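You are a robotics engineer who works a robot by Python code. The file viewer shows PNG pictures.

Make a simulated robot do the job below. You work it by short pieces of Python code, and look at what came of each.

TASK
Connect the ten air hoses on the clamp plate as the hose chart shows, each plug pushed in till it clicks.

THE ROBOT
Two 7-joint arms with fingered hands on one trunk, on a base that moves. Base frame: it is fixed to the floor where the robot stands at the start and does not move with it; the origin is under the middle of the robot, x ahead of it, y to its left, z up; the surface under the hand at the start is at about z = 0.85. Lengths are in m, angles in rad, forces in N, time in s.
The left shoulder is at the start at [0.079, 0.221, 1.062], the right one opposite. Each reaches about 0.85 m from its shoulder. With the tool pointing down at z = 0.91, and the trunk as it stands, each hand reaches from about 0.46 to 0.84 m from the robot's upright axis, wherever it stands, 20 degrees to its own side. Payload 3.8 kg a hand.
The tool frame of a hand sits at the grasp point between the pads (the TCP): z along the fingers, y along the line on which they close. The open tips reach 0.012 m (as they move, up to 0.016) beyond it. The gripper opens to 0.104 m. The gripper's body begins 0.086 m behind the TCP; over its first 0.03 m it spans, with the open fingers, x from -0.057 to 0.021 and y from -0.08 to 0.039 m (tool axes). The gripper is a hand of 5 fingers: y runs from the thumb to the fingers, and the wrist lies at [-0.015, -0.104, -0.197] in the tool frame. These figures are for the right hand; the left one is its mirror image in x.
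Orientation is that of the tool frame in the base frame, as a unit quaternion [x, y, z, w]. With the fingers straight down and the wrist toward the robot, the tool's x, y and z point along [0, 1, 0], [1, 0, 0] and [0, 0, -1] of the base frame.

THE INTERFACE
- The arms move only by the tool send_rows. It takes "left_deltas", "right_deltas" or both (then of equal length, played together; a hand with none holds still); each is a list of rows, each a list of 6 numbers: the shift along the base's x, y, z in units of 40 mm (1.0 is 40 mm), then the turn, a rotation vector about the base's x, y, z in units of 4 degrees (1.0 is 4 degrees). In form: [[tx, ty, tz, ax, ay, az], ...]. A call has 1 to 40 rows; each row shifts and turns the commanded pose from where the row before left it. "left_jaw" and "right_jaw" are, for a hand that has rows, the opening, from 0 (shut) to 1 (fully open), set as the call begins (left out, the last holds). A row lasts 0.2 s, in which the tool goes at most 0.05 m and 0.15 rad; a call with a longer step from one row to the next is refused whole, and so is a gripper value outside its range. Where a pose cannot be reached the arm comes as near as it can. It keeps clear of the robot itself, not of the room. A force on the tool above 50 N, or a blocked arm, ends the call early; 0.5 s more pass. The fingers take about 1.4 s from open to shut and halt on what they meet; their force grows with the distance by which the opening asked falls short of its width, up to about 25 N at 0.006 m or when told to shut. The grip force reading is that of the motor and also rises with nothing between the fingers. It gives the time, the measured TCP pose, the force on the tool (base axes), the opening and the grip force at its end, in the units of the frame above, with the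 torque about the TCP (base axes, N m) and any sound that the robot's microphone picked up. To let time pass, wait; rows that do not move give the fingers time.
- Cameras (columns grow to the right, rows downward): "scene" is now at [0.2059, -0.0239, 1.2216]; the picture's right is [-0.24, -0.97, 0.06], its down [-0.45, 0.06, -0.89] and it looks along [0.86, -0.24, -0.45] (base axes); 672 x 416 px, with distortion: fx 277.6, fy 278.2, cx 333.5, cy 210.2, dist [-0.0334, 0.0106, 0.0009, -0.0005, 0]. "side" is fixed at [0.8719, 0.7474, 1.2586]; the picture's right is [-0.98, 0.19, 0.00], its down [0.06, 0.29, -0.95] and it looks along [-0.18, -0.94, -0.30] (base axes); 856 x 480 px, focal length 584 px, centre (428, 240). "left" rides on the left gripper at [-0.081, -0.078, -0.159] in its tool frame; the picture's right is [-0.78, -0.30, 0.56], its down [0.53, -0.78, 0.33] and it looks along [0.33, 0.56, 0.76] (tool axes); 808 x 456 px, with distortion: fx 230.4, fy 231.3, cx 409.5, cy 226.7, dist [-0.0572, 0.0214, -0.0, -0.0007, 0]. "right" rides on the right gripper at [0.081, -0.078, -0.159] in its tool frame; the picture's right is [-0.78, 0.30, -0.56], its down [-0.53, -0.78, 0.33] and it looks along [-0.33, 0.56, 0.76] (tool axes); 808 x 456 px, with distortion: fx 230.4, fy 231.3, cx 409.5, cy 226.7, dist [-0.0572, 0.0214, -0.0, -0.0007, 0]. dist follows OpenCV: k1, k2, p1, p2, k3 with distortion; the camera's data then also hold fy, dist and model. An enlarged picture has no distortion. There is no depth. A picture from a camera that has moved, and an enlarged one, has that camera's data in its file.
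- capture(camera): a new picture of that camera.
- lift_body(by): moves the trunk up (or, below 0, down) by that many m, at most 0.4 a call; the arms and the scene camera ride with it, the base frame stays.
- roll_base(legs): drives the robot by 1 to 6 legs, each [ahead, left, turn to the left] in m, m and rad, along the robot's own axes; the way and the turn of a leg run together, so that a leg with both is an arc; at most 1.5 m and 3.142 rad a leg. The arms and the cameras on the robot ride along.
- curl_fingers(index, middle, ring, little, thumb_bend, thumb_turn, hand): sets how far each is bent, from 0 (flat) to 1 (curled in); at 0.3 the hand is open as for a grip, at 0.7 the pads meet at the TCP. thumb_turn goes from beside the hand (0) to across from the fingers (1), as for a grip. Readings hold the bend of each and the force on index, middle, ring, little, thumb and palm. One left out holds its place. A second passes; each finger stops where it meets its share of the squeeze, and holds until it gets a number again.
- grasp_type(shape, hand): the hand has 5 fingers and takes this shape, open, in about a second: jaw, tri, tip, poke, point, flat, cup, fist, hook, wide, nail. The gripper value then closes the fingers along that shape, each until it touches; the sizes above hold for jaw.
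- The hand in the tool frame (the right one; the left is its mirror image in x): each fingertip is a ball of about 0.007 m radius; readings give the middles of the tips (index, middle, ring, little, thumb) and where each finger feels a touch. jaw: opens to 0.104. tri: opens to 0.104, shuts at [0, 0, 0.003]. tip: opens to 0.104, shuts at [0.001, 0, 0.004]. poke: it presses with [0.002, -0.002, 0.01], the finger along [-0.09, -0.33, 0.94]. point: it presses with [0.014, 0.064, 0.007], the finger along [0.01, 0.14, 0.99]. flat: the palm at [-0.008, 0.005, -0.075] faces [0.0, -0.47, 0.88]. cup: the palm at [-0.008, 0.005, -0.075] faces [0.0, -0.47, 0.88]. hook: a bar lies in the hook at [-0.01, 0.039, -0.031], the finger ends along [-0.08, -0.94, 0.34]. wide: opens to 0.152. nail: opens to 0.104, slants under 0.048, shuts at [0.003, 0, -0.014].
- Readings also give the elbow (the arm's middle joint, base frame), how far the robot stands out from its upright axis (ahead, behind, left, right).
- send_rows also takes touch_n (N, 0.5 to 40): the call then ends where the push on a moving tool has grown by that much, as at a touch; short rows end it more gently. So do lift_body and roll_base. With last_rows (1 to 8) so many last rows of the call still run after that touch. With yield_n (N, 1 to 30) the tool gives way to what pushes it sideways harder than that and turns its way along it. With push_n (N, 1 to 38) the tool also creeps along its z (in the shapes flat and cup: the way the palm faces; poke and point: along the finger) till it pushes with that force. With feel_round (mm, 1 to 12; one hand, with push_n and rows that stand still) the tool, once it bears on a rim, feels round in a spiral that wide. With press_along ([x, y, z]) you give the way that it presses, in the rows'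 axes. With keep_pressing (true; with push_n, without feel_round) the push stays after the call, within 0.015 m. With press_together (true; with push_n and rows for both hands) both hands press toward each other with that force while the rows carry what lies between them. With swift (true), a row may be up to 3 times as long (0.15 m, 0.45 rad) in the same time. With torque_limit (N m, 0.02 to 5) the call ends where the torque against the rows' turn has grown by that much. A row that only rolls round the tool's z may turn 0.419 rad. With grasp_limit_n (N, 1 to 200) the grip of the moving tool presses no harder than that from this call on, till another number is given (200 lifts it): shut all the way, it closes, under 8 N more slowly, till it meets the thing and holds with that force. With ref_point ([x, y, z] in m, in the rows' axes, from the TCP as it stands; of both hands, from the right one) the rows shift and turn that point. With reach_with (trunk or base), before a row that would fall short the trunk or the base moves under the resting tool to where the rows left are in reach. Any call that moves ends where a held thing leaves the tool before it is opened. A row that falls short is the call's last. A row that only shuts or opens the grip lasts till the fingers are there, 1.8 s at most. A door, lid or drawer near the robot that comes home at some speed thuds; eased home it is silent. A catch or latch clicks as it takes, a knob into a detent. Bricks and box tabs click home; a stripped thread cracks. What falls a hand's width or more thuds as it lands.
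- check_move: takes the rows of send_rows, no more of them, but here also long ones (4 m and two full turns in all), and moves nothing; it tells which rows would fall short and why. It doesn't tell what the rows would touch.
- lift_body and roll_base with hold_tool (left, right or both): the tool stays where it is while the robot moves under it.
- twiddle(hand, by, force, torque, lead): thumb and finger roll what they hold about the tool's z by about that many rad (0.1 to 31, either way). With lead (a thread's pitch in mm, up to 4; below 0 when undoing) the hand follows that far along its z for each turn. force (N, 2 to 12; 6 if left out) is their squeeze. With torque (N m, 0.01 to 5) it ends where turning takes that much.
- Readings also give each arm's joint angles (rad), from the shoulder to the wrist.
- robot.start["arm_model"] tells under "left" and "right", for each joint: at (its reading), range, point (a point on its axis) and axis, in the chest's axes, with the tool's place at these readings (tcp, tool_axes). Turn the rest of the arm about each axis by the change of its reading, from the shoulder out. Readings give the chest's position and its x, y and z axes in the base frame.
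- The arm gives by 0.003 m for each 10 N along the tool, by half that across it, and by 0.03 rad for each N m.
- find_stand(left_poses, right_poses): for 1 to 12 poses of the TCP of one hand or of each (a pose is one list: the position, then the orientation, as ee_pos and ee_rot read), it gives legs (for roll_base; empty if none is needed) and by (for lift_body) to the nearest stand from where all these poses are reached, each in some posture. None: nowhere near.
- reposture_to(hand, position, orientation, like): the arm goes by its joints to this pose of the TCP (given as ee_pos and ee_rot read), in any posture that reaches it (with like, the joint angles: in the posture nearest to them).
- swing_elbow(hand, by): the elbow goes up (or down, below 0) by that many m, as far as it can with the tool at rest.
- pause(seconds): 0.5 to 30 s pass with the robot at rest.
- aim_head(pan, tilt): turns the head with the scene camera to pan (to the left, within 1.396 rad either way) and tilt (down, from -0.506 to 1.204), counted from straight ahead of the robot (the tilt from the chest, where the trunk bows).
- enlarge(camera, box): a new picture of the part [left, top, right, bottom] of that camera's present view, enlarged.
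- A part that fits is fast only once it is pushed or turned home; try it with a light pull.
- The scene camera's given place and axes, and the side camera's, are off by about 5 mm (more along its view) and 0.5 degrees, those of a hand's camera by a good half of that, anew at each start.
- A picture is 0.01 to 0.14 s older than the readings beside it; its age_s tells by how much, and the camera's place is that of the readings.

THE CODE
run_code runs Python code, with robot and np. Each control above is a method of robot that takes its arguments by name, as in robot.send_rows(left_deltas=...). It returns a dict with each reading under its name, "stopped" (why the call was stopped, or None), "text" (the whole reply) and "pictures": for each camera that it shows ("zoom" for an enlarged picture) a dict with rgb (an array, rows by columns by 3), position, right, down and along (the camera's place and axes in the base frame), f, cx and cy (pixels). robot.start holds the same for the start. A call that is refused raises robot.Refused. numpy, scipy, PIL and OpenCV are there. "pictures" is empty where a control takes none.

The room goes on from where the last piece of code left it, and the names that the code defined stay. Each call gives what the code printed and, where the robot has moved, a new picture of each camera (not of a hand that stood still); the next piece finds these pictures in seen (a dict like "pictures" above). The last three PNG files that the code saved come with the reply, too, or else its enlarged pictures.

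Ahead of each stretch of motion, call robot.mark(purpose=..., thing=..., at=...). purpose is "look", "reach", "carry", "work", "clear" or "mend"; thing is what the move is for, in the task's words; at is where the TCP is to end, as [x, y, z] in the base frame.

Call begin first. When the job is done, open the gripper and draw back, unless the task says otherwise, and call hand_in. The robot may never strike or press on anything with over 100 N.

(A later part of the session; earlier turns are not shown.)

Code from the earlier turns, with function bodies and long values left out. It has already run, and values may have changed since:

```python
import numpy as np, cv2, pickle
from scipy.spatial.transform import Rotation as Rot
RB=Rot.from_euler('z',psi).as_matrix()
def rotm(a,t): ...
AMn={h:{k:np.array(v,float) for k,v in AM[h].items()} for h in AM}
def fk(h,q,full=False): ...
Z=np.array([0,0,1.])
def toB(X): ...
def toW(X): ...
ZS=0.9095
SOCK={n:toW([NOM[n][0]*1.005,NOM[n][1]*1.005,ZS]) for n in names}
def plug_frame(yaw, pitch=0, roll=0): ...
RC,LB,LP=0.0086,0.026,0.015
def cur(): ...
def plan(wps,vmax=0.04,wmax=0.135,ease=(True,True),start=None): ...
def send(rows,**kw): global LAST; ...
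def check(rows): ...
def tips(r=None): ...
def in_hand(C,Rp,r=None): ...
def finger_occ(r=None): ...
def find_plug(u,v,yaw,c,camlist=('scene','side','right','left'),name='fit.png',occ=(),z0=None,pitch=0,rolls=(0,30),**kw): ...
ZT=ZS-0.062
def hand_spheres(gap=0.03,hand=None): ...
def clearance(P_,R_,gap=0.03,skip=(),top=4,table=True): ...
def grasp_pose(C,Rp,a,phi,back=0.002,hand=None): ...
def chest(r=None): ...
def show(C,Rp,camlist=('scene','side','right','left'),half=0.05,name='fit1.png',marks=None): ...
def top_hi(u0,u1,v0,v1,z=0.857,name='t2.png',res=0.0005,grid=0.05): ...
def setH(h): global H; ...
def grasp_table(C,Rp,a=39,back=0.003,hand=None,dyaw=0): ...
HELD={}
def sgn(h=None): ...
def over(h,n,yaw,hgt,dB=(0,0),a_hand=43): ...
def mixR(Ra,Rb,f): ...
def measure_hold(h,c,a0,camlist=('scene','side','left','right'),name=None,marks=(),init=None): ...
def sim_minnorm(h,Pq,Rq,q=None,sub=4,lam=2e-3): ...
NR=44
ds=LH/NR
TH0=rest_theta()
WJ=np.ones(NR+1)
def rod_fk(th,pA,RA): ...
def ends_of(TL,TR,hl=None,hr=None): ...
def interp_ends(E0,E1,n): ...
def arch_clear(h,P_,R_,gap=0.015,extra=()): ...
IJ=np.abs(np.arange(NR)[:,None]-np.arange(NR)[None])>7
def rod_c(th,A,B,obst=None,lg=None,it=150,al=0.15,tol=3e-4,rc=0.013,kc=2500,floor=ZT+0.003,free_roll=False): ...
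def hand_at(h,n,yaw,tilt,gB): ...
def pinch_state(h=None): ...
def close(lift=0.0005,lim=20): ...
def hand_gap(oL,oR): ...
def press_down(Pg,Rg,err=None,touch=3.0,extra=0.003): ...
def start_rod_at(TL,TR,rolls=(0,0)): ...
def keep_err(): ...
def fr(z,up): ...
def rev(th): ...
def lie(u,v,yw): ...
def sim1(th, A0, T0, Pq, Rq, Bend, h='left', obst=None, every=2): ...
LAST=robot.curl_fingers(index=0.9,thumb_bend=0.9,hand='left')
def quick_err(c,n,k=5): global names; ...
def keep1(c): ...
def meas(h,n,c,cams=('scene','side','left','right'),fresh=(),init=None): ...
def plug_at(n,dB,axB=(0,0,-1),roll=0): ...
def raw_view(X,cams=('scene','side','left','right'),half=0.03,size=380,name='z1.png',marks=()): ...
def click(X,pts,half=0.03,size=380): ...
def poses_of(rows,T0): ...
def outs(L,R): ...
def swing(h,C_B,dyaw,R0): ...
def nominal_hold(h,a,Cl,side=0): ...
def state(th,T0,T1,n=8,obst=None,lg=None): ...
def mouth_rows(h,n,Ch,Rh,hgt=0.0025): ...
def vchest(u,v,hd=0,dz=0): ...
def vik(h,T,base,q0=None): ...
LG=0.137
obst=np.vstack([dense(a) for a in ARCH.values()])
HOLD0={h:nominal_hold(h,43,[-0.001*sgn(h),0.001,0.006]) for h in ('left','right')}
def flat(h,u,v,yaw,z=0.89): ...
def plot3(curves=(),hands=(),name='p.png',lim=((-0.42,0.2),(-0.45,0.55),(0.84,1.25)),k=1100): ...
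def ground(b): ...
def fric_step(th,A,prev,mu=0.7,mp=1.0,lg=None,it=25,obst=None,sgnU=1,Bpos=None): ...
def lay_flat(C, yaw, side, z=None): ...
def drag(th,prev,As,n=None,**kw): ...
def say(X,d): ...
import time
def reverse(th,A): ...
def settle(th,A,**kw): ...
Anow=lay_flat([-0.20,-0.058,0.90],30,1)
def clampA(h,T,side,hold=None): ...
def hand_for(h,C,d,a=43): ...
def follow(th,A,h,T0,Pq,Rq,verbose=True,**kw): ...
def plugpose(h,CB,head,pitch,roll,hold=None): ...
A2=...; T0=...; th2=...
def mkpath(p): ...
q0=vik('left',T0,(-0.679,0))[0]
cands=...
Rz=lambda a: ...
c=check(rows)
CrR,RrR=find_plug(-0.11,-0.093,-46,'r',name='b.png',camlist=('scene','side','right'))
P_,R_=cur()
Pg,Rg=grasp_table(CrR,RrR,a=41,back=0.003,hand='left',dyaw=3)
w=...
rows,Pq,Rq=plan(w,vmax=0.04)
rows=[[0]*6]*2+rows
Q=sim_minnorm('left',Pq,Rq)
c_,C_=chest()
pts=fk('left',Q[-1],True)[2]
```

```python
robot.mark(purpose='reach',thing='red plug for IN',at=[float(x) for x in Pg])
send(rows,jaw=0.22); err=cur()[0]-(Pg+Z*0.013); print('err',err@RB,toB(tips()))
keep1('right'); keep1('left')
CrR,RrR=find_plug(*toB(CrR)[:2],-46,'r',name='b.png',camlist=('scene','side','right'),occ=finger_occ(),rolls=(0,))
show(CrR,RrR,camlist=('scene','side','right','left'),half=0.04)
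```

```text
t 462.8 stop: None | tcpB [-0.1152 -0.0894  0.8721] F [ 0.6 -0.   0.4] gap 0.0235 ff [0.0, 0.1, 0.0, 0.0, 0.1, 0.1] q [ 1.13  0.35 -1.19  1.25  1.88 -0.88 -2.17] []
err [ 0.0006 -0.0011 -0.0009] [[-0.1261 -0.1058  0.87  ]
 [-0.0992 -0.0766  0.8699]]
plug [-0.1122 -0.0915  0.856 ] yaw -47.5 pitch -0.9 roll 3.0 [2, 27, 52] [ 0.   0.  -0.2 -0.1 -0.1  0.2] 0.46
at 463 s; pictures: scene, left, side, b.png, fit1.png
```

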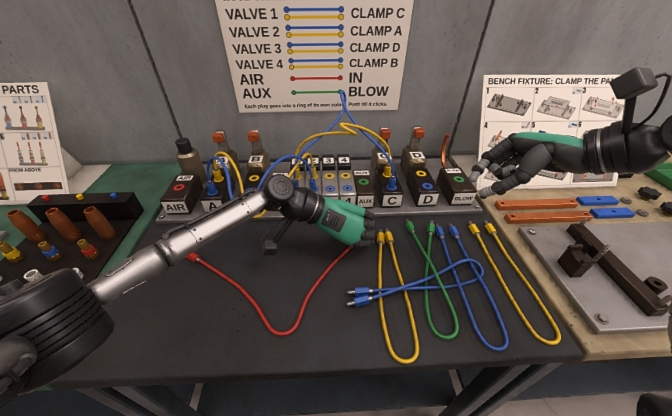

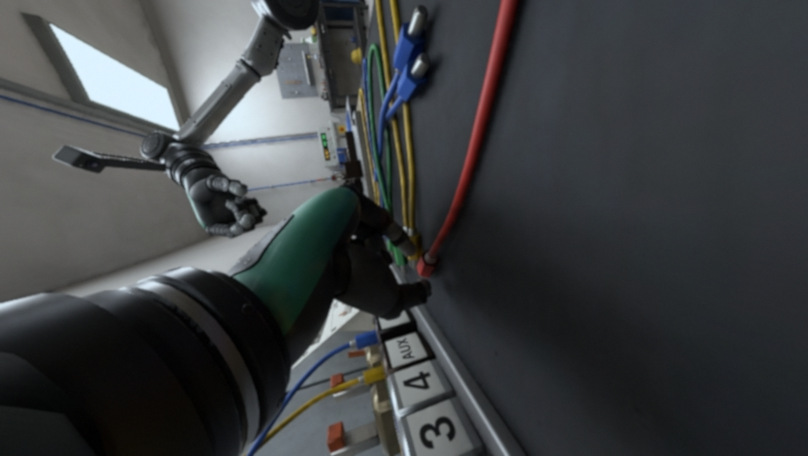

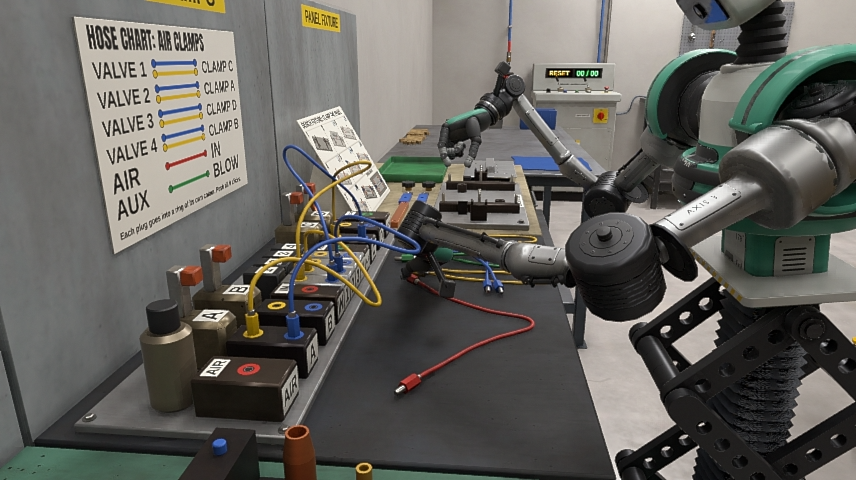

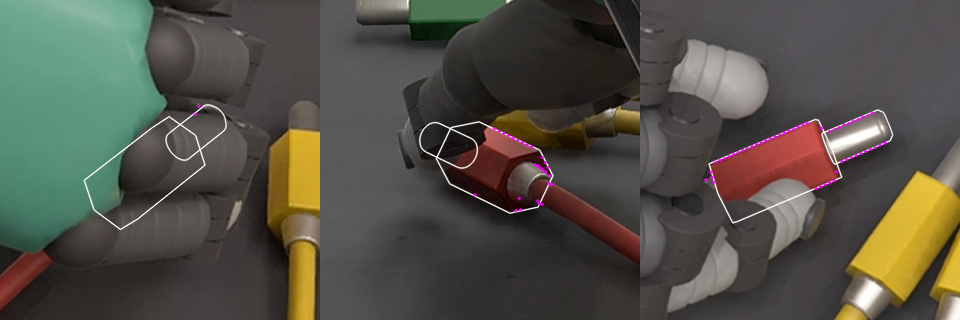

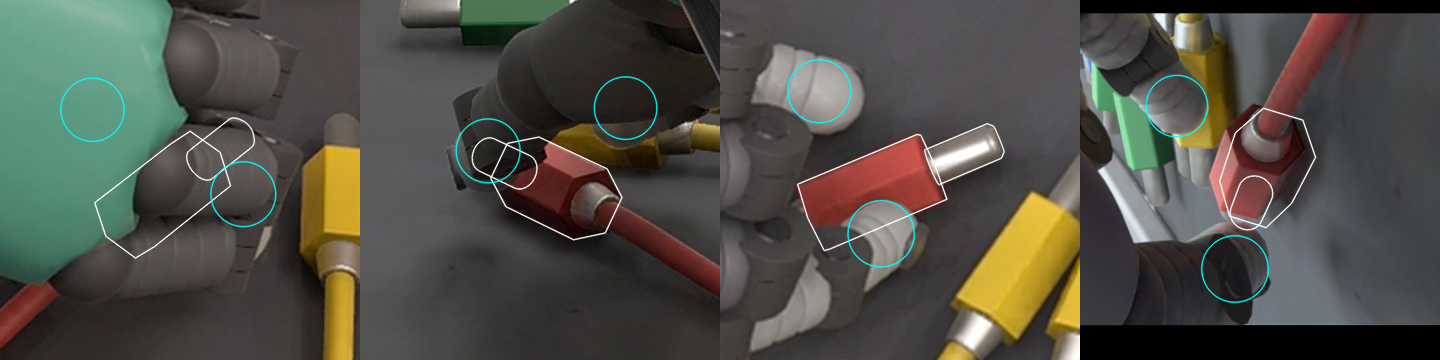

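```python
setH('left'); e,T=press_down(Pg,Rg,err)
r=close(lift=-0.001,lim=22); print(LAST['left_grip_force'])
keep_err(); HELD['left']=in_hand(CrR,RrR)
ChL,RhL=measure_hold('left','r',40,camlist=('side','right','left'),init=(CrR,RrR))
CrL,RrL=find_plug(-0.147,0.275,55,'r',name='a.png',camlist=('scene','side'))
```

```text
t 464.3 stop: stopped in row 5 (left hand): the force on the tool changed by as much as was asked; the commanded pose now lies on the row's line, as far along as the tool got | tcpB [-0.1172 -0.0876  0.8604] F [-1.2  0.4  1.1] gap 0.0235 ff [0.9, 0.0, 0.0, 0.1, 0.4, 0.1] q [ 1.11  0.34 -1.19  1.23  1.87 -0.88 -2.18] []
  off [-0.0014  0.0007  0.0004] tips [[-0.1282, -0.1041, 0.8581], [-0.1013, -0.075, 0.8597]]
t 466.2 stop: None | tcpB [-0.1172 -0.0879  0.8608] F [-0.3 -0.5  3.6] gap 0.0107 ff [20.4, 0.0, 0.0, 0.0, 19.1, 0.0] q [ 1.11  0.34 -1.19  1.23  1.87 -0.88 -2.19] []
  touch [[0.0004, 0.0093, 0.0032], None, None, None, [-0.0016, -0.0076, 0.003]]
   left pinch: tips dx -0.0011 dy 0.0253 dz 0.0010 force 20.4 19.1
22.0
held: Cl [0.0013 0.0002 0.0065] a -40.2 side 1.4 axisB [ 0.7075 -0.7066 -0.0133] tipB [-0.0933 -0.1118  0.8572] grip at -0.0038 [10, 57, 31] [ 0.3 -0.2 -0.   0.   0.2  0.2] 0.62
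plug [-0.1506  0.2532  0.8425] yaw 53.4 pitch -4.5 roll 6.1 [6, 70] [ 0.   0.1 -0.1 -0.1] 0.41
at 466 s; pictures: scene, left, side, left.png, a.png
```

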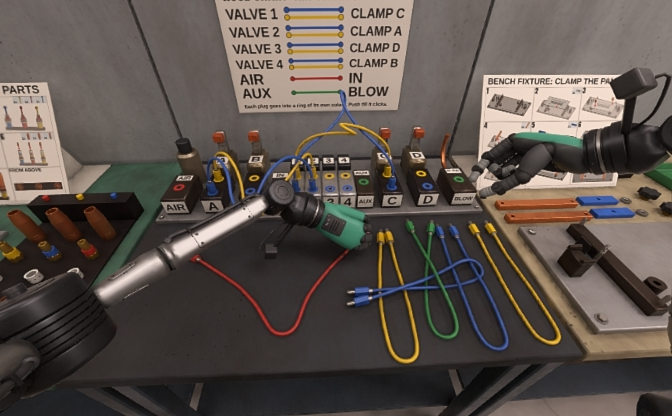

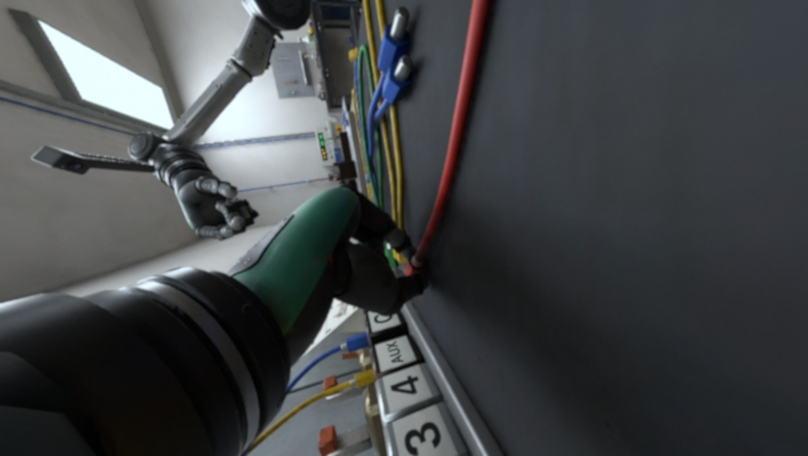

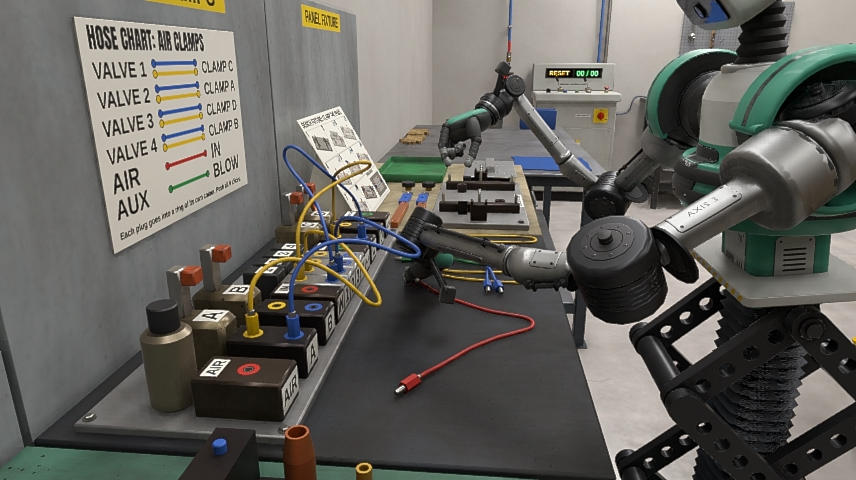

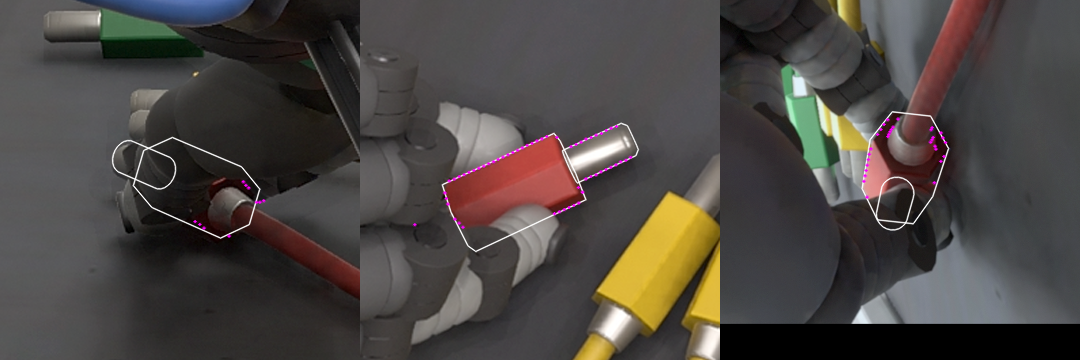

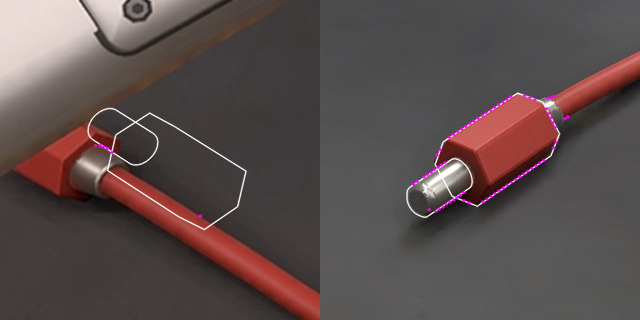

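```python
def init_lie(Aheld,Cfree,headfree,side,th=None):
    """rod clamped at Aheld (side=+1: left plug held), other plug lying at Cfree"""
    d=RB@np.array([np.cos(np.radians(headfree)),np.sin(np.radians(headfree)),0]); Bf=(toW(Cfree)-d*LB/2,fr(d,Z*side))
    M=(Aheld[0]+Bf[0])/2; f=-Aheld[1][:,2]+d; f[2]=0; f/=np.linalg.norm(f); l=np.cross(Z,f)*side
    E0=((M+l*.023,fr(-f,Z*side)),(M-l*.023,fr(f,Z*side))); th=TH0
    for A,B in interp_ends(E0,(Aheld,Bf),8): th,X,info=rod_c(th,A,B,it=80,al=0.35)
    return th,X
setH('left'); T0=cur(); A0=clampA('left',T0,-1,HELD['left']); th0,X0_=init_lie(A0,[-0.152,0.276,ZT+0.0075],53,-1); print(toB(X0_[NR//2]).round(3))
HL_=HELD['left']; yIN=-18
def mk(p): return [plugpose('left',[-0.118,-0.092,0.888],-36,0,0,HL_),plugpose('left',p[0:3],*p[3:6],HL_),plugpose('left',p[6:9],*p[9:12],HL_),over('left','IN',yIN,0.115,dB=(-0.006,0),a_hand=43),over('left','IN',yIN,0.012,a_hand=43)]
for p in ([-0.15,-0.06,0.97,2,14,22,-0.115,0.03,1.085,28,50,62],[-0.16,-0.05,0.97,-3,12,25,-0.115,0.045,1.09,22,48,66]):
    w=mk(p); rows,Pq,Rq=plan(w); Q=sim_minnorm('left',Pq,Rq)
    print(len(rows),'max q6 %.2f'%Q[:,5].max(),'min q2 %.2f'%Q[:,1].min(),'end',Q[-1].round(2),[arch_clear('left',a,b)[:2] for a,b in zip(Pq,Rq)][::3],min(clearance(a,b,0.015,top=1)[0] for a,b in zip(Pq[2:],Rq[2:])))
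    th3,A3,X3,d3=follow(th0,A0,'left',T0,Pq,Rq,obst=obst)
plot3([(X3,'r')],hands=[('left',w[2]),('left',w[-1])],lim=((-0.42,0.15),(-0.3,0.45),(0.84,1.3)))
```

```text
[-0.327  0.071  0.846]
27 max q6 -0.48 min q2 0.30 end [ 0.9   0.3  -0.42  1.31  0.65 -1.03  0.89] [(0.008, 'Ab'), (0.039, 'Ab'), (0.085, 'Ab'), (0.076, '1y'), (0.074, '1y'), (0.079, '1y'), (0.054, 'Ab'), (0.037, 'Ab'), (0.009, 'Ab')] (0.0264, 'plug1b', 'thT')
   my [4, 5, 6, 6, 6, 7, 8, 8, 8, 8, 8, 9, 8, 7, 6, 4, 2, 1, 0, 0, 0, -1, -3, -3, -1, 1, 1] end m [-17.   1.  15.]
   U [-0.147  0.005  0.928] free plug [-0.153  0.259  0.856] heading 104 pitch -4
27 max q6 -0.45 min q2 0.31 end [ 0.9   0.31 -0.42  1.31  0.65 -1.03  0.9 ] [(0.007, 'Ab'), (0.036, 'Ab'), (0.08, 'Ab'), (0.087, 'Ab'), (0.081, 'Ab'), (0.075, 'Ab'), (0.048, 'Ab'), (0.04, 'Ab'), (0.008, 'Ab')] (0.0264, 'plug1b', 'thT')
   my [4, 5, 6, 6, 6, 6, 7, 8, 8, 8, 8, 9, 8, 6, 5, 3, 1, 0, 0, -1, -1, -3, -5, -4, -2, -1, 0] end m [-17.  -0.  16.]
   U [-0.153  0.015  0.927] free plug [-0.15   0.268  0.856] heading 102 pitch -4
at 466 s; pictures: p.png
```

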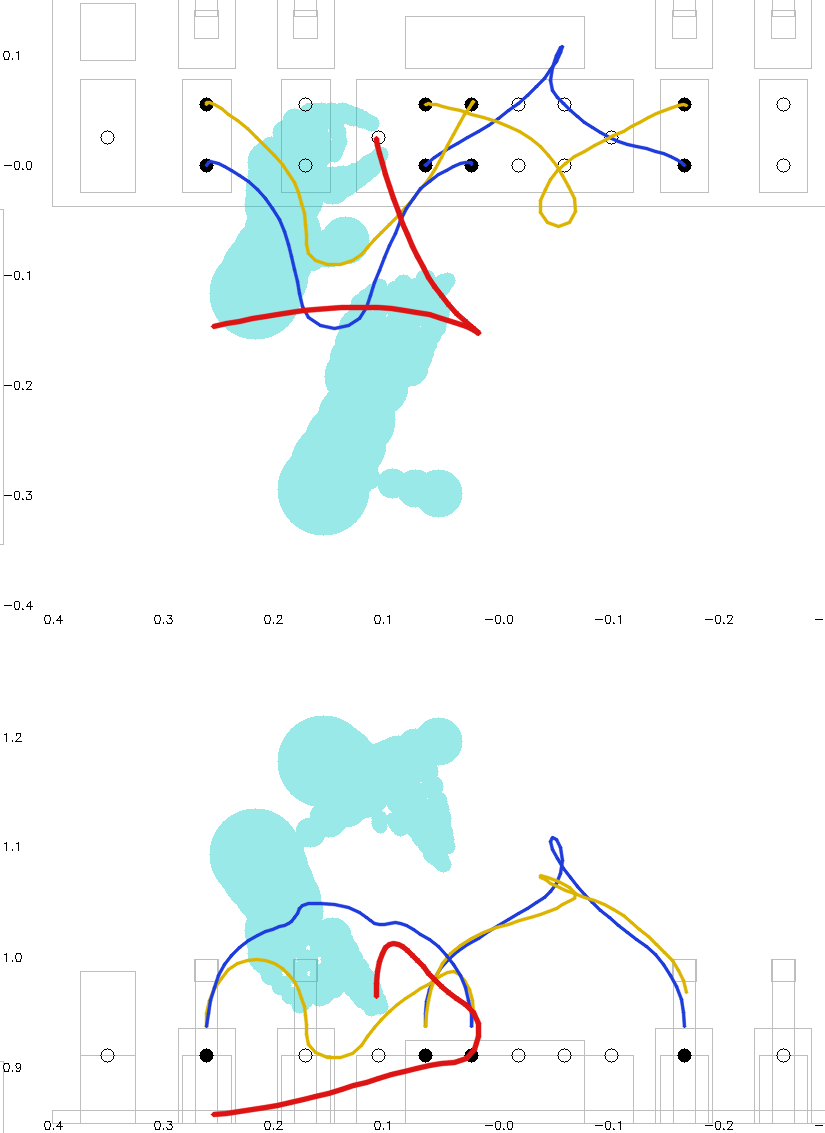

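```python
w=mk([-0.15,-0.06,0.97,2,14,22,-0.115,0.035,1.085,28,50,62]); setH('left'); rows,Pq,Rq=plan(w); c=check(rows)
if 'every row' in c['text']:
    robot.mark(purpose='carry',thing='red plug to IN',at=[float(x) for x in w[-1][0]])
    send(rows); pinch_state()
    Ch,Rh,off=meas('left','IN','r',cams=('scene','left','right'),fresh=('left','right'))
    raw_view(SOCK['IN']+Z*0.015,marks=[SOCK['IN']])
```

```text
27 rows: every row is in reach
left fingertips at the last pose, as now bent (base frame): [[0.907, -0.122, 0.952], [0.892, -0.074, 0.99], [0.888, -0.057, 0.985], [0.886, -0.045, 0.981], [0.882, -0.12, 0.954]]
t 469.7 stop: stopped in row 15 (left hand): the held thing left the tool; the commanded pose is now the measured one | tcpB [-0.1402 -0.0069  1.0554] F [-0.2 -0.7 -0.4] gap 0.0 ff [0.1, 0.1, 0.0, 0.0, 0.0, 0.0] q [ 0.83  0.56 -0.73  2.12  0.48 -0.95  0.41] ['heard: thud']
   left pinch: tips dx -0.0016 dy 0.0137 dz 0.0013 force 0.1 0.0
held: Cl [-0.0019  0.0007  0.0077] a 18.4 side 7.6 axisB [ 0.3801 -0.6014 -0.7027] tipB [-0.1262 -0.0279  1.0298] grip at -0.0037 [19, 5, 14] [-0.1  0.2 -0.  -0.2  0.  -0.1] 0.84
  off [-0.1512 -0.1339  0.119 ] tilt 45.4
at 470 s; pictures: scene, left, side, left.png, z1.png
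```

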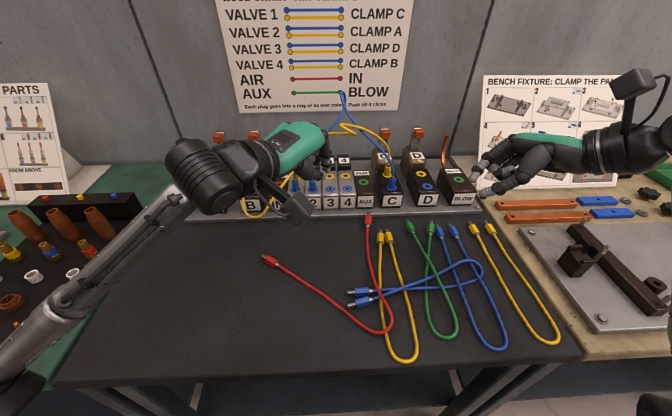

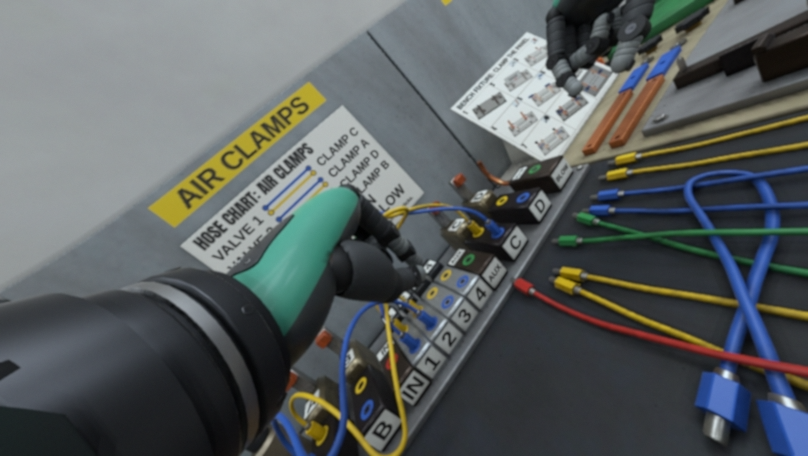

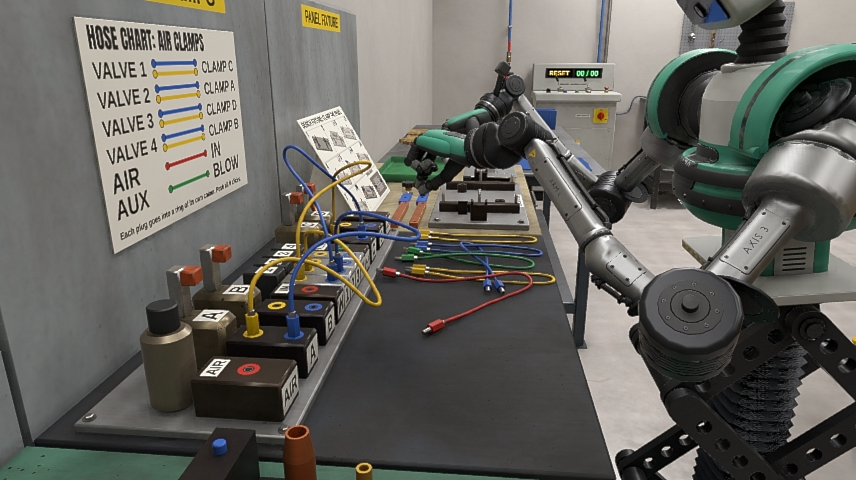

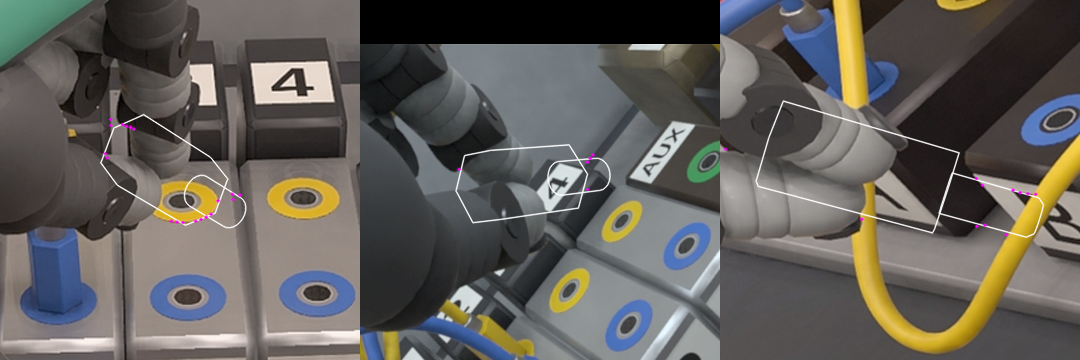

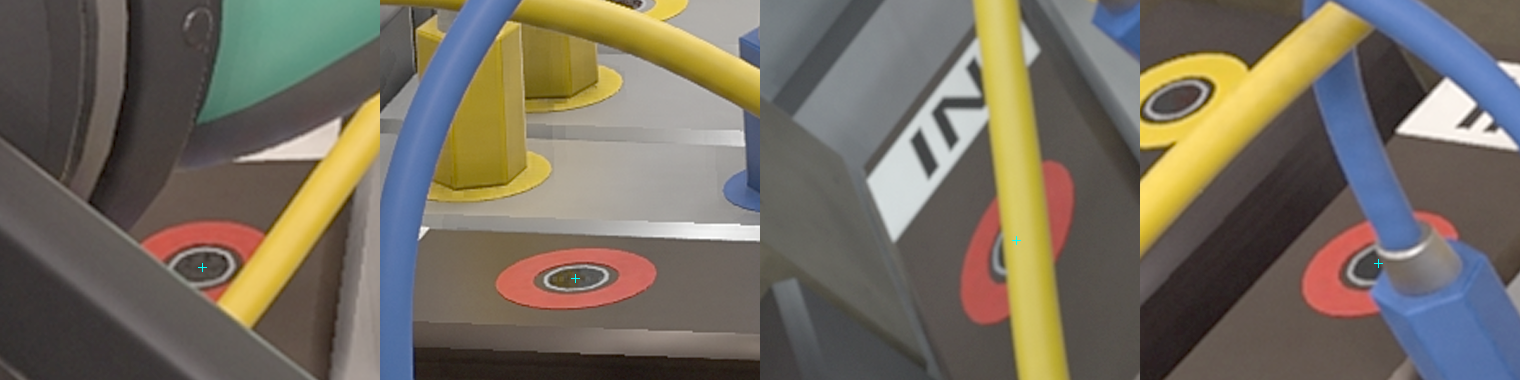

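```python
top_hi(-0.42,0.0,-0.3,0.3,name='t2.png',res=0.0006,z=0.858)
found=[]
def scan(v,nm,dep=0):
    if isinstance(v,dict):
        if 'text' in v and 't' in v: found.append((v['t'],nm,v))
        elif dep<2:
            for k,x in list(v.items())[:200]: scan(x,nm+'.'+str(k),dep+1)
    elif isinstance(v,(list,tuple)) and dep<2:
        for i,x in enumerate(v[:200]): scan(x,nm+'[%d]'%i,dep+1)
for k,v in list(globals().items()):
    if k not in('found',): scan(v,k)
for t,nm,v in sorted(found,key=lambda x:x[0]): print(t,nm,[(v.get(h+'_shape'),v.get(h+'_finger forces'),v.get(h+'_grip_force')) for h in('left','right')])
import linecache,re
ks=sorted([k for k in linecache.cache if k.startswith('code')],key=lambda s:int(s[4:])); print(len(ks),ks[:3],ks[-3:])
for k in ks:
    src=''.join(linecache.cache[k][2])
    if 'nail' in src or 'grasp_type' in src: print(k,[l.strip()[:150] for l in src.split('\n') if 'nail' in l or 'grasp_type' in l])
```

```text
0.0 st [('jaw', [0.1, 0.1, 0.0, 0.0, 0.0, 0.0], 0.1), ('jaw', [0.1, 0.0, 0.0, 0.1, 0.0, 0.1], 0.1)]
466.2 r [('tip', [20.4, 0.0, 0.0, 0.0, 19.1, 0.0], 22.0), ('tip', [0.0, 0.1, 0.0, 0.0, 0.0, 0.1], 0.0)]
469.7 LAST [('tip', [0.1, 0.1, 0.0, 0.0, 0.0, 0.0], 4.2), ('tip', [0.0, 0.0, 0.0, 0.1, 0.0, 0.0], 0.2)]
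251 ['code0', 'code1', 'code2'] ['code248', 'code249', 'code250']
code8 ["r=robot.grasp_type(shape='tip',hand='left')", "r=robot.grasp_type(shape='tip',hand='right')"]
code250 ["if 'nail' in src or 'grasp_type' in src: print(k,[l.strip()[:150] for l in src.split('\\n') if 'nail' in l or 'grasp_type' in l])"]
at 470 s; pictures: t2.png
```

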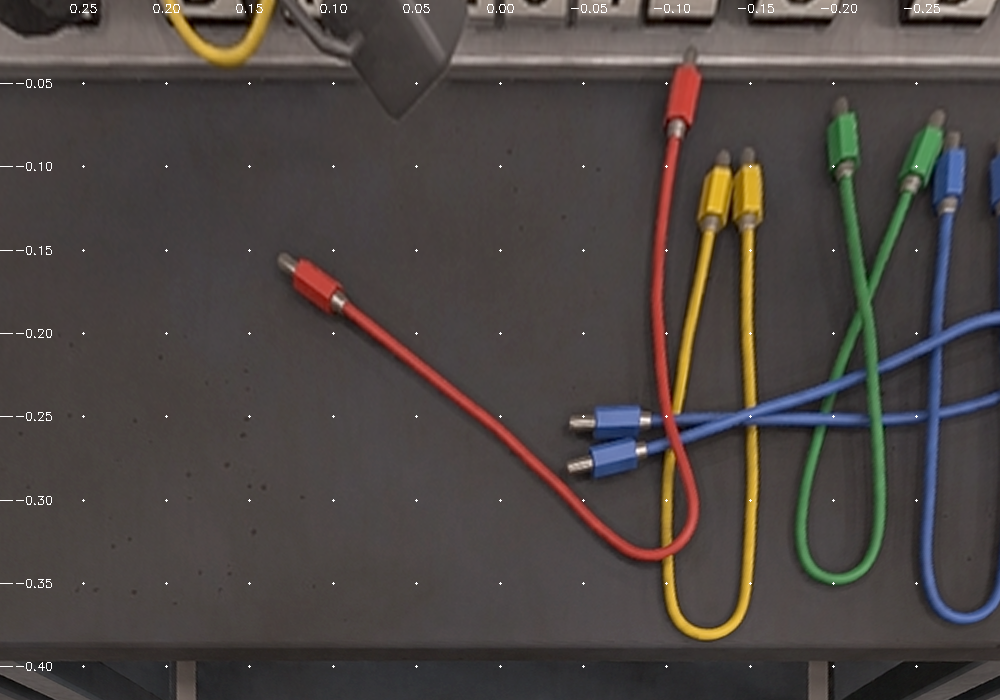

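```python
keep1('right'); quick_err('left','4b')
CrR,RrR=find_plug(-0.061,-0.108,-8,'r',name='b.png',z0=ZT+0.012,pitch=12)
CrL,RrL=find_plug(-0.171,0.111,50,'r',name='a.png',camlist=('scene','side','right'))
A0r=lay_flat([-0.204,-0.070,ZT+0.0075],32,1)
for mu,mp in ((0.7,1.0),(0.5,0.5),(0.3,0.5),(0.5,0.25),(0.25,0.3)):
    print(mu,mp)
    t_,p_,X,d,m=fric_step(TH0,A0r,None,mu=0.0,it=60,mp=mp)
    t_,p_,X,d,m=drag(t_,p_,[A0r,Anow,lay_flat([-0.20,0.08,0.90],40,1),lay_flat([-0.17,0.235,0.875],49,1),lay_flat([-0.152,0.276,0.858],53,1)],mu=mu,mp=mp); say(X,d)
    follow(th0,A0,'left',T0,Pq[:14],Rq[:14],mu=mu,mp=mp)
print('real 1: U (-0.325,0.075) plug (-0.112,-0.092) -47; real 2: U (-0.33,-0.085) plug (-0.171,0.111) 50')
```

```text
plug [-0.0659 -0.1084  0.8614] yaw -10.7 pitch 6.9 roll -20.0 [68, 64, 73, 85] [-0.2  0.   0.1 -0.1 -0.   0.3 -0.1 -0.2] 0.36
plug [-0.1718  0.1086  0.8565] yaw 53.2 pitch -0.1 roll -6.4 [76, 52, 85] [-0.2 -0.1  0.1 -0.2  0.1  0.2] 0.49
0.7 1.0
   U [-0.347  0.09   0.851] free plug [-0.179 -0.122  0.856] heading -56 pitch 1
   my [4, 5, 6, 6, 6, 7, 8, 8, 8, 8, 9, 9, 8, 7] end m [-20.   7.  18.]
   U [-0.288  0.035  0.897] free plug [-0.163  0.271  0.857] heading 69 pitch -7
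0.5 0.5
   U [-0.34   0.083  0.851] free plug [-0.157 -0.114  0.856] heading -55 pitch 2
   my [4, 5, 6, 6, 7, 7, 8, 9, 9, 10, 11, 13, 13, 12] end m [-16.  12.  13.]
   U [-0.305 -0.044  0.906] free plug [-0.186  0.195  0.857] heading 69 pitch -8
0.3 0.5
   U [-0.341  0.085  0.851] free plug [-0.152 -0.107  0.856] heading -55 pitch 2
   my [4, 5, 6, 6, 7, 8, 9, 10, 10, 11, 13, 15, 14, 13] end m [-15.  13.  11.]
   U [-0.309 -0.071  0.916] free plug [-0.18   0.16   0.857] heading 65 pitch -9
0.5 0.25
   U [-0.336  0.079  0.851] free plug [-0.14  -0.106  0.856] heading -52 pitch 3
   my [4, 5, 6, 6, 7, 8, 8, 9, 10, 11, 13, 15, 14, 13] end m [-14.  13.  11.]
   U [-0.309 -0.072  0.917] free plug [-0.18   0.158  0.857] heading 65 pitch -10
0.25 0.3
   U [-0.348  0.092  0.851] free plug [-0.138 -0.076  0.856] heading -47 pitch 2
   my [4, 5, 6, 7, 8, 8, 9, 11, 11, 13, 15, 15, 15, 14] end m [-13.  14.  10.]
   U [-0.318 -0.089  0.93 ] free plug [-0.15   0.111  0.858] heading 51 pitch -12
real 1: U (-0.325,0.075) plug (-0.112,-0.092) -47; real 2: U (-0.33,-0.085) plug (-0.171,0.111) 50
at 470 s; pictures: b.png, a.png
```

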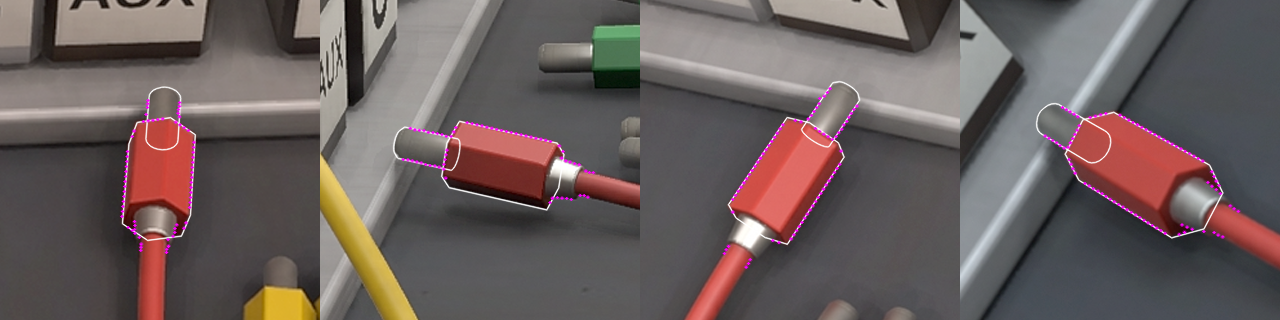

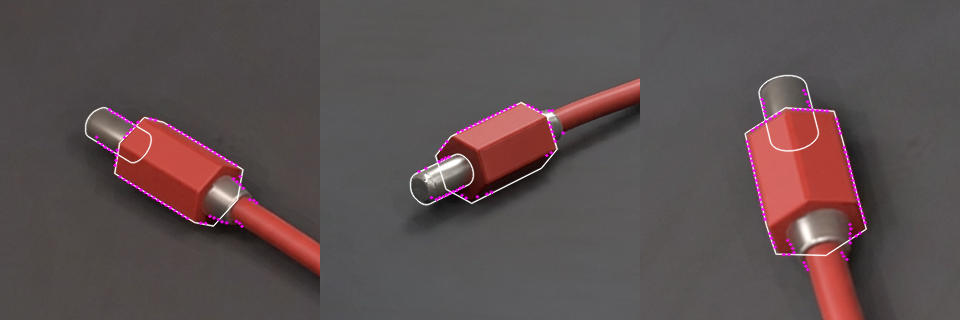

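```python
for mu,mp in ((0.25,0.3),(0.3,0.35),(0.35,0.2),(0.2,0.5)):
    A0b=lay_flat([-0.09,0.348,ZT+0.0075],0,-1); t_,p_,X,d,m=fric_step(TH0,A0b,None,mu=0.0,mp=mp,it=60)
    t_,p_,X,d,m=drag(t_,p_,[A0b,lay_flat([-0.095,0.335,0.878],-3,-1),lay_flat([-0.135,0.215,0.89],-30,-1),lay_flat([-0.195,0.105,0.89],-52,-1)],mu=mu,mp=mp); print(mu,mp,'B1 (real U -0.355,0.315 plug unmoved 18)'); say(X,d)
    t_,p_,X,d,m=fric_step(TH0,A0r,None,mu=0.0,it=60,mp=mp)
    t_,p_,X,d,m=drag(t_,p_,[A0r,Anow,lay_flat([-0.20,0.08,0.90],40,1),lay_flat([-0.17,0.235,0.875],49,1),lay_flat([-0.152,0.276,0.858],53,1)],mu=mu,mp=mp); say(X,d)
    follow(th0,A0,'left',T0,Pq[:13],Rq[:13],mu=mu,mp=mp)
```

```text
0.25 0.3 B1 (real U -0.355,0.315 plug unmoved 18)
   U [-0.353  0.32   0.851] free plug [-0.093  0.389  0.856] heading 22 pitch 2
   U [-0.348  0.092  0.851] free plug [-0.138 -0.076  0.856] heading -47 pitch 2
   my [4, 5, 6, 7, 8, 8, 9, 11, 11, 13, 15, 15, 15] end m [-12.  15.   9.]
   U [-0.322 -0.091  0.907] free plug [-0.15   0.111  0.856] heading 51 pitch -6
0.3 0.35 B1 (real U -0.355,0.315 plug unmoved 18)
   U [-0.35   0.322  0.851] free plug [-0.091  0.396  0.856] heading 23 pitch 2
   U [-0.342  0.086  0.851] free plug [-0.145 -0.097  0.856] heading -52 pitch 2
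   my [4, 5, 6, 7, 7, 8, 9, 10, 11, 12, 14, 15, 15] end m [-13.  15.  10.]
   U [-0.316 -0.083  0.899] free plug [-0.168  0.14   0.856] heading 59 pitch -5
0.35 0.2 B1 (real U -0.355,0.315 plug unmoved 18)
   U [-0.35   0.322  0.851] free plug [-0.091  0.394  0.856] heading 22 pitch 3
   U [-0.342  0.086  0.851] free plug [-0.134 -0.085  0.856] heading -48 pitch 3
   my [4, 5, 6, 7, 7, 8, 9, 10, 11, 13, 15, 15, 15] end m [-12.  15.   9.]
   U [-0.321 -0.087  0.904] free plug [-0.151  0.118  0.856] heading 52 pitch -6
0.2 0.5 B1 (real U -0.355,0.315 plug unmoved 18)
   U [-0.352  0.32   0.851] free plug [-0.093  0.391  0.856] heading 23 pitch 2
   U [-0.348  0.093  0.851] free plug [-0.147 -0.086  0.856] heading -51 pitch 2
   my [4, 5, 6, 7, 8, 8, 9, 10, 11, 13, 15, 15, 15] end m [-12.  15.   9.]
   U [-0.319 -0.09   0.903] free plug [-0.164  0.126  0.856] heading 57 pitch -5
at 470 s; pictures: none, as the robot has not moved
```

```python
FR=dict(mu=0.35,mp=0.2)
def grasp_air(h,C,Rp,a=42,back=0.003,phi=0,deep=0.001):
    P_,R_=grasp_pose(C,Rp,a,phi,back,h); up=np.cross(Rp[:,2],sgn(h)*R_[:,1]); return P_-up*deep*0+R_[:,2]*0-up*deep,R_
def flat_phi(h,Rp):
    """hand rolls (deg) that put the pinch axis on two flats"""
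    d=Rp[:,2]; s=sgn(h); e2=s*np.cross(Z,d); e2/=np.linalg.norm(e2); out=[]
    V=HEXV if 'HEXV' in globals() else None
    for ph in range(-40,41,1):
        e=rotm(d,s*np.radians(ph))@e2; ang=np.degrees(np.arctan2(e@Rp[:,1],e@Rp[:,0])); out.append((ph,(ang+30)%60-30))
    return out
print([(p,round(a)) for p,a in flat_phi('left',RrR)][::5]); print([(p,round(a)) for p,a in flat_phi('left',plug_frame(0,0,0))][::5])
```

```text
[(-40, 0), (-35, -5), (-30, -10), (-25, -15), (-20, -20), (-15, -25), (-10, -30), (-5, 25), (0, 20), (5, 15), (10, 10), (15, 5), (20, 0), (25, -5), (30, -10), (35, -15), (40, -20)]
[(-40, -20), (-35, -25), (-30, -30), (-25, 25), (-20, 20), (-15, 15), (-10, 10), (-5, 5), (0, 0), (5, -5), (10, -10), (15, -15), (20, -20), (25, -25), (30, -30), (35, 25), (40, 20)]
at 470 s; pictures: none, as the robot has not moved
```

```python
Tg=grasp_pose(CrR,RrR,42,-8,0.003,'left'); setH('left'); print(clearance(*Tg,0.024,top=5),arch_clear('left',*Tg))
HL_=((CrR-Tg[0])@Tg[1],Tg[1].T@RrR); print(HL_[0])
dR=RrR[:,2]; Ar=(CrR-dR*LB/2,fr(-dR,-Z)); thr0,Xr=init_lie(Ar,toB(CrL),53,-1); print(toB(Xr[NR//2]).round(3))
qg=vik('left',Tg,(-0.679,0))[0]; print(qg.round(2))
def evalpath(w,h,T0,q0,th0,A0,obst=None,sim=True,skip_end=4,**kw):
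    setH(h); rows,Pq,Rq=plan(w,start=T0); Q=sim_minnorm(h,Pq,Rq,q=q0); lo,hi=AMn[h]['range'].T
    o=dict(n=len(rows),q6=Q[:,5].max().round(2),mg=np.minimum(Q-lo,hi-Q).min().round(2),ac=min(arch_clear(h,a,b)[0] for a,b in zip(Pq[:-skip_end],Rq[:-skip_end])),cl=min(clearance(a,b,0.015,top=1)[0][0] for a,b in zip(Pq[2:],Rq[2:])),qe=Q[-1].round(1))
    if sim and o['q6']<-0.35 and o['mg']>0.1:
        pl=T0[1].T@(A0[0]-T0[0]); Rl=T0[1].T@A0[1]; prev=None; Ao=A0; ms=[]; th=th0; vmin=9
        for P_,R_ in zip(Pq,Rq):
            An=(P_+R_@pl,R_@Rl); th,prev,X,d,m=drag(th,prev,[Ao,An],n=3,it=12,obst=obst,**FR); Ao=An; ms.append(np.r_[m@R_,m@An[1][:,2]])
        ms=np.array(ms); b=d@RB
        o.update(my=np.abs(ms[:,1]).max().round(0),mys=ms[::2,1].round(0).astype(int).tolist(),tor=np.abs(ms[:,3]).max().round(0),plug=toB(X[-1]+d*LB/2).round(2),head=round(np.degrees(np.arctan2(b[1],b[0]))),U=toB(X[NR//2]).round(2),X=X,th=th,A=Ao)
    return o
def pr(o): print({k:(v.tolist() if hasattr(v,'tolist') else v) for k,v in o.items() if k not in('X','th','A')})
def mk(p,y=-18): return [plugpose('left',[-0.078,-0.104,0.895],-8,-5,-4,HL_),plugpose('left',p[0:3],*p[3:6],HL_),plugpose('left',p[6:9],*p[9:12],HL_),hand_at('left','IN',y,43,[-0.006,0,0.145]),hand_at('left','IN',y,43,[0,0,0.043])]
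t0=time.time()
for p in ([-0.13,-0.04,0.97,15,5,35,-0.11,0.05,1.08,30,35,72],[-0.13,-0.03,0.98,25,0,50,-0.11,0.06,1.08,35,30,80],[-0.13,-0.02,0.98,30,5,55,-0.10,0.06,1.09,35,40,85],[-0.14,-0.0,0.99,35,0,60,-0.10,0.07,1.09,35,35,85],[-0.13,-0.02,0.98,20,15,55,-0.10,0.06,1.09,25,50,85]):
    pr(evalpath(mk(p),'left',Tg,qg,thr0,Ar,obst))
print(time.time()-t0)
```

```text
[(0.0019, 'table', 'idxT'), (0.0158, 'table', 'th1'), (0.0202, 'plate', 'thT'), (0.0329, 'valves', 'thT'), (0.0447, 'C', 'idxT')] (0.084, '1b', 'lit2')
[ 0.0017 -0.      0.0057]
[-0.333 -0.106  0.845]
[ 1.1   0.29 -1.31  1.41  0.7  -0.58 -0.92]
{'n': 26, 'q6': -0.6, 'mg': 0.28, 'ac': 0.026, 'cl': 0.0243, 'qe': [0.8, -0.1, 0.1, 1.3, 0.3, -1.2, 0.5], 'my': 16.0, 'mys': [3, 5, 6, 7, 10, 13, 11, 8, 8, 8, 8, 10, 15], 'tor': 1.0, 'plug': [-0.07, 0.15, 0.86], 'head': 99, 'U': [-0.04, -0.1, 0.95]}
{'n': 28, 'q6': -0.32, 'mg': 0.0, 'ac': 0.025, 'cl': 0.0243, 'qe': [0.9, -0.3, 0.4, 1.3, 0.1, -1.2, 0.3]}
{'n': 28, 'q6': -0.3, 'mg': 0.0, 'ac': 0.033, 'cl': 0.0243, 'qe': [0.9, -0.3, 0.3, 1.3, 0.1, -1.2, 0.3]}
{'n': 29, 'q6': -0.11, 'mg': 0.0, 'ac': 0.033, 'cl': 0.0243, 'qe': [0.9, -0.3, 0.3, 1.3, 0.1, -1.2, 0.3]}
{'n': 27, 'q6': -0.44, 'mg': 0.1, 'ac': 0.034, 'cl': 0.0243, 'qe': [0.8, -0.2, 0.3, 1.3, 0.2, -1.2, 0.4]}
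5.717317819595337
at 470 s; pictures: none, as the robot has not moved
```

```python
def rod_h(th,A,B,sph=None,obst=None,lg=None,it=150,al=0.3,tol=3e-4,rc=0.012,kc=3000):
    """both ends clamped; contact with hand spheres (x,y,z,r) and other hoses"""
    lg=lg or LG; th=th.copy(); K=np.array([1,1,0.8])[None]*WJ[:,None]/ds; w=ds/lg**3; Ki=1/K.ravel(); cont=0
    for k in range(it):
        X,Rs=rod_fk(th,*A); mid=(X[1:]+X[:-1])/2; F=np.zeros((NR,3)); F[:,2]=-w
        b=toB(mid); fl=np.full(NR,ZT+0.003); fl[(b[:,0]>-0.026)&(b[:,0]<0.14)]=ZS+0.003
        F[:,2]+=np.minimum(np.maximum(fl-mid[:,2],0)*w/0.002,8*w)
        D=mid[:,None]-mid[None]; d=np.linalg.norm(D,axis=2)+1e-9; F+=((np.maximum(rc-d,0)*IJ*kc/d)[...,None]*D).sum(1)
        if obst is not None:
            D=mid[:,None]-obst[None]; d=np.linalg.norm(D,axis=2)+1e-9; F+=((np.maximum(rc-d,0)*kc*0.5/d)[...,None]*D).sum(1)
        if sph is not None:
            D=mid[2:-2,None]-sph[None,:,:3]; d=np.linalg.norm(D,axis=2)+1e-9; pen=np.maximum(sph[None,:,3]+0.004-d,0); j=pen.argmax(1); i=np.arange(len(j))
            f=(pen[i,j]*kc*2/d[i,j])[:,None]*D[i,j]; F[2:-2]+=f; cont=np.linalg.norm(f.sum(0))
        Fc=np.vstack([np.cumsum(F[::-1],0)[::-1],np.zeros(3)]); Mc=np.vstack([np.cumsum(np.cross(mid,F)[::-1],0)[::-1],np.zeros(3)])
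        tau=Mc-np.cross(X,Fc); Rm=Rs@Rot.from_rotvec(-th/2).as_matrix(); g=(K*(th-TH0)-np.einsum('ij,ijk->ik',tau,Rm)).ravel()
        ax=Rm.transpose(0,2,1).reshape(-1,3); J=np.r_[np.cross(ax,np.repeat(X[-1]-X,3,0)).T,ax.T]
        c=np.r_[X[-1]-B[0],Rot.from_matrix(Rs[-1]@B[1].T).as_rotvec()]
        S=(J*Ki)@J.T; d1=-Ki*(g-J.T@np.linalg.solve(S,(J*Ki)@g)); d2=-Ki*(J.T@np.linalg.solve(S,c))
        n1=np.abs(d1).sum(); n2=np.abs(d2).sum(); th+=(d1*min(al,0.05/(n1+1e-9))+d2*min(1,0.06/(n2+1e-9))).reshape(-1,3)
        if n1+n2<tol: break
    X,Rs=rod_fk(th,*A); mom=K*(th-TH0)
    return th,X,dict(mA=Rs[0]@mom[0],mB=Rs[-1]@mom[-1],cont=cont)
def sph_of(TL,TR):
    o=[]
    for h,T in (('left',TL),('right',TR)):
        if T is None: continue
        S,N=hand_spheres(0.015,h); o.append(np.c_[T[0]+S[:,:3]@T[1].T,S[:,3]])
    return np.vstack(o)
def run2(th,oL,oR,holds=None,obst=None,sub=2,it=40,every=3):
    hl,hr=holds or (HELD['left'],HELD['right']); n=max(len(oL[1]),len(oR[1])); ms=[]
    def at(o,f):
        f=f*len(o[1])-1; a=int(np.clip(np.floor(f),0,len(o[1])-1)); b=min(a+1,len(o[1])-1); k=np.clip(f-a,0,1); return o[1][a]*(1-k)+o[1][b]*k,mixR(o[2][a],o[2][b],k)
    for i in range(n*sub):
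        TL,TR=at(oL,(i+1)/n/sub),at(oR,(i+1)/n/sub)
        th,X,info=rod_h(th,*ends_of(TL,TR,hl,hr),sph=sph_of(TL,TR),obst=obst,it=it if i<n*sub-1 else 400)
        if i%sub==sub-1: ms.append(np.r_[info['mA']@TL[1],info['mB']@TR[1]])
    ms=np.array(ms); print('   myL',ms[::every,1].round(0).astype(int).tolist(),'myR',ms[::every,4].round(0).astype(int).tolist(),'end',ms[-1].round(0).tolist(),'U',toB(X[NR//2]).round(2),'contact %.0f'%info['cont'])
    return th,X
def plan_from(h,T0,w,**kw): setH(h); return plan(w,start=T0,**kw)
HELD.update(HOLD0); T0=(flat('left',-0.15,0.36,30),flat('right',-0.12,0.13,-10)); thE=start_rod_at(*T0); cs=[]
for yl,yr in ((15,-92),(-15,-92),(15,-105)):
    wL=[hand_at('left','AIR',yl,30,[-0.14,-0.01,0.14]),hand_at('left','AIR',yl,40,[-0.02,0,0.15]),hand_at('left','AIR',yl,43,[0,0,0.04])]
    wR=[hand_at('right','IN',-45,30,[-0.14,0.0,0.16]),hand_at('right','IN',yr,40,[-0.01,0,0.15]),hand_at('right','IN',yr,44,[0,0,0.04])]
    oL,oR=plan_from('left',T0[0],wL),plan_from('right',T0[1],wR); print(yl,yr,hand_gap(oL,oR)); th,X=run2(thE,oL,oR); cs.append((X,'rog'[len(cs)]))
    setH('right'); print('   ',clearance(*hand_at('right','IN',yr,44,[0,0,0.016]),0.015,top=3,table=False),[ (b,vik('right',wR[-1],b)[1].round(3),vik('right',wR[-1],b)[2].round(2)) for b in ((-0.68,0.15),(-0.68,0.22),(-0.68,0.3))])
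plot3(cs,hands=[('left',hand_at('left','AIR',15,43,[0,0,0.04])),('right',hand_at('right','IN',-92,44,[0,0,0.04]))],lim=((-0.3,0.15),(-0.1,0.6),(0.84,1.25)),k=1400)
```

```text
15 -92 0.091
   myL [6, 9, 12, 11, 10, 8, 8, 9, 9, 11] myR [6, 10, 11, 8, 5, 2, 1, -2, -6, -7] end [-0.0, 11.0, 6.0, 7.0, -7.0, 12.0] U [-0.14  0.24  1.03] contact 19
    [(-0.0064, 'plug1b', 'mid2'), (0.0081, 'valves', 'idxT'), (0.0227, 'plug1y', 'idxT')] [((-0.68, 0.15), np.float64(0.0), np.float64(0.16)), ((-0.68, 0.22), np.float64(0.0), np.float64(0.31)), ((-0.68, 0.3), np.float64(0.0), np.float64(0.42))]
-15 -92 0.067
   myL [6, 9, 11, 10, 8, 6, 5, 6, 6, 8] myR [6, 9, 11, 9, 5, 2, 1, -2, -7, -7] end [-4.0, 8.0, 10.0, 7.0, -7.0, 12.0] U [-0.14  0.24  1.02] contact 24
    [(-0.0064, 'plug1b', 'mid2'), (0.0081, 'valves', 'idxT'), (0.0227, 'plug1y', 'idxT')] [((-0.68, 0.15), np.float64(0.0), np.float64(0.16)), ((-0.68, 0.22), np.float64(0.0), np.float64(0.31)), ((-0.68, 0.3), np.float64(0.0), np.float64(0.42))]
15 -105 0.091
   myL [6, 9, 11, 11, 10, 8, 7, 9, 10, 10, 12] myR [6, 9, 11, 9, 5, 2, 1, -2, -6, -9, -10] end [-1.0, 12.0, 7.0, 8.0, -10.0, 12.0] U [-0.13  0.24  0.99] contact 53
    [(0.0023, 'plug1b', 'mid2'), (0.0081, 'valves', 'idxT'), (0.0244, 'B', 'th0')] [((-0.68, 0.15), np.float64(0.106), np.float64(0.0)), ((-0.68, 0.22), np.float64(0.0), np.float64(0.17)), ((-0.68, 0.3), np.float64(0.0), np.float64(0.31))]
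at 470 s; pictures: p.png
```

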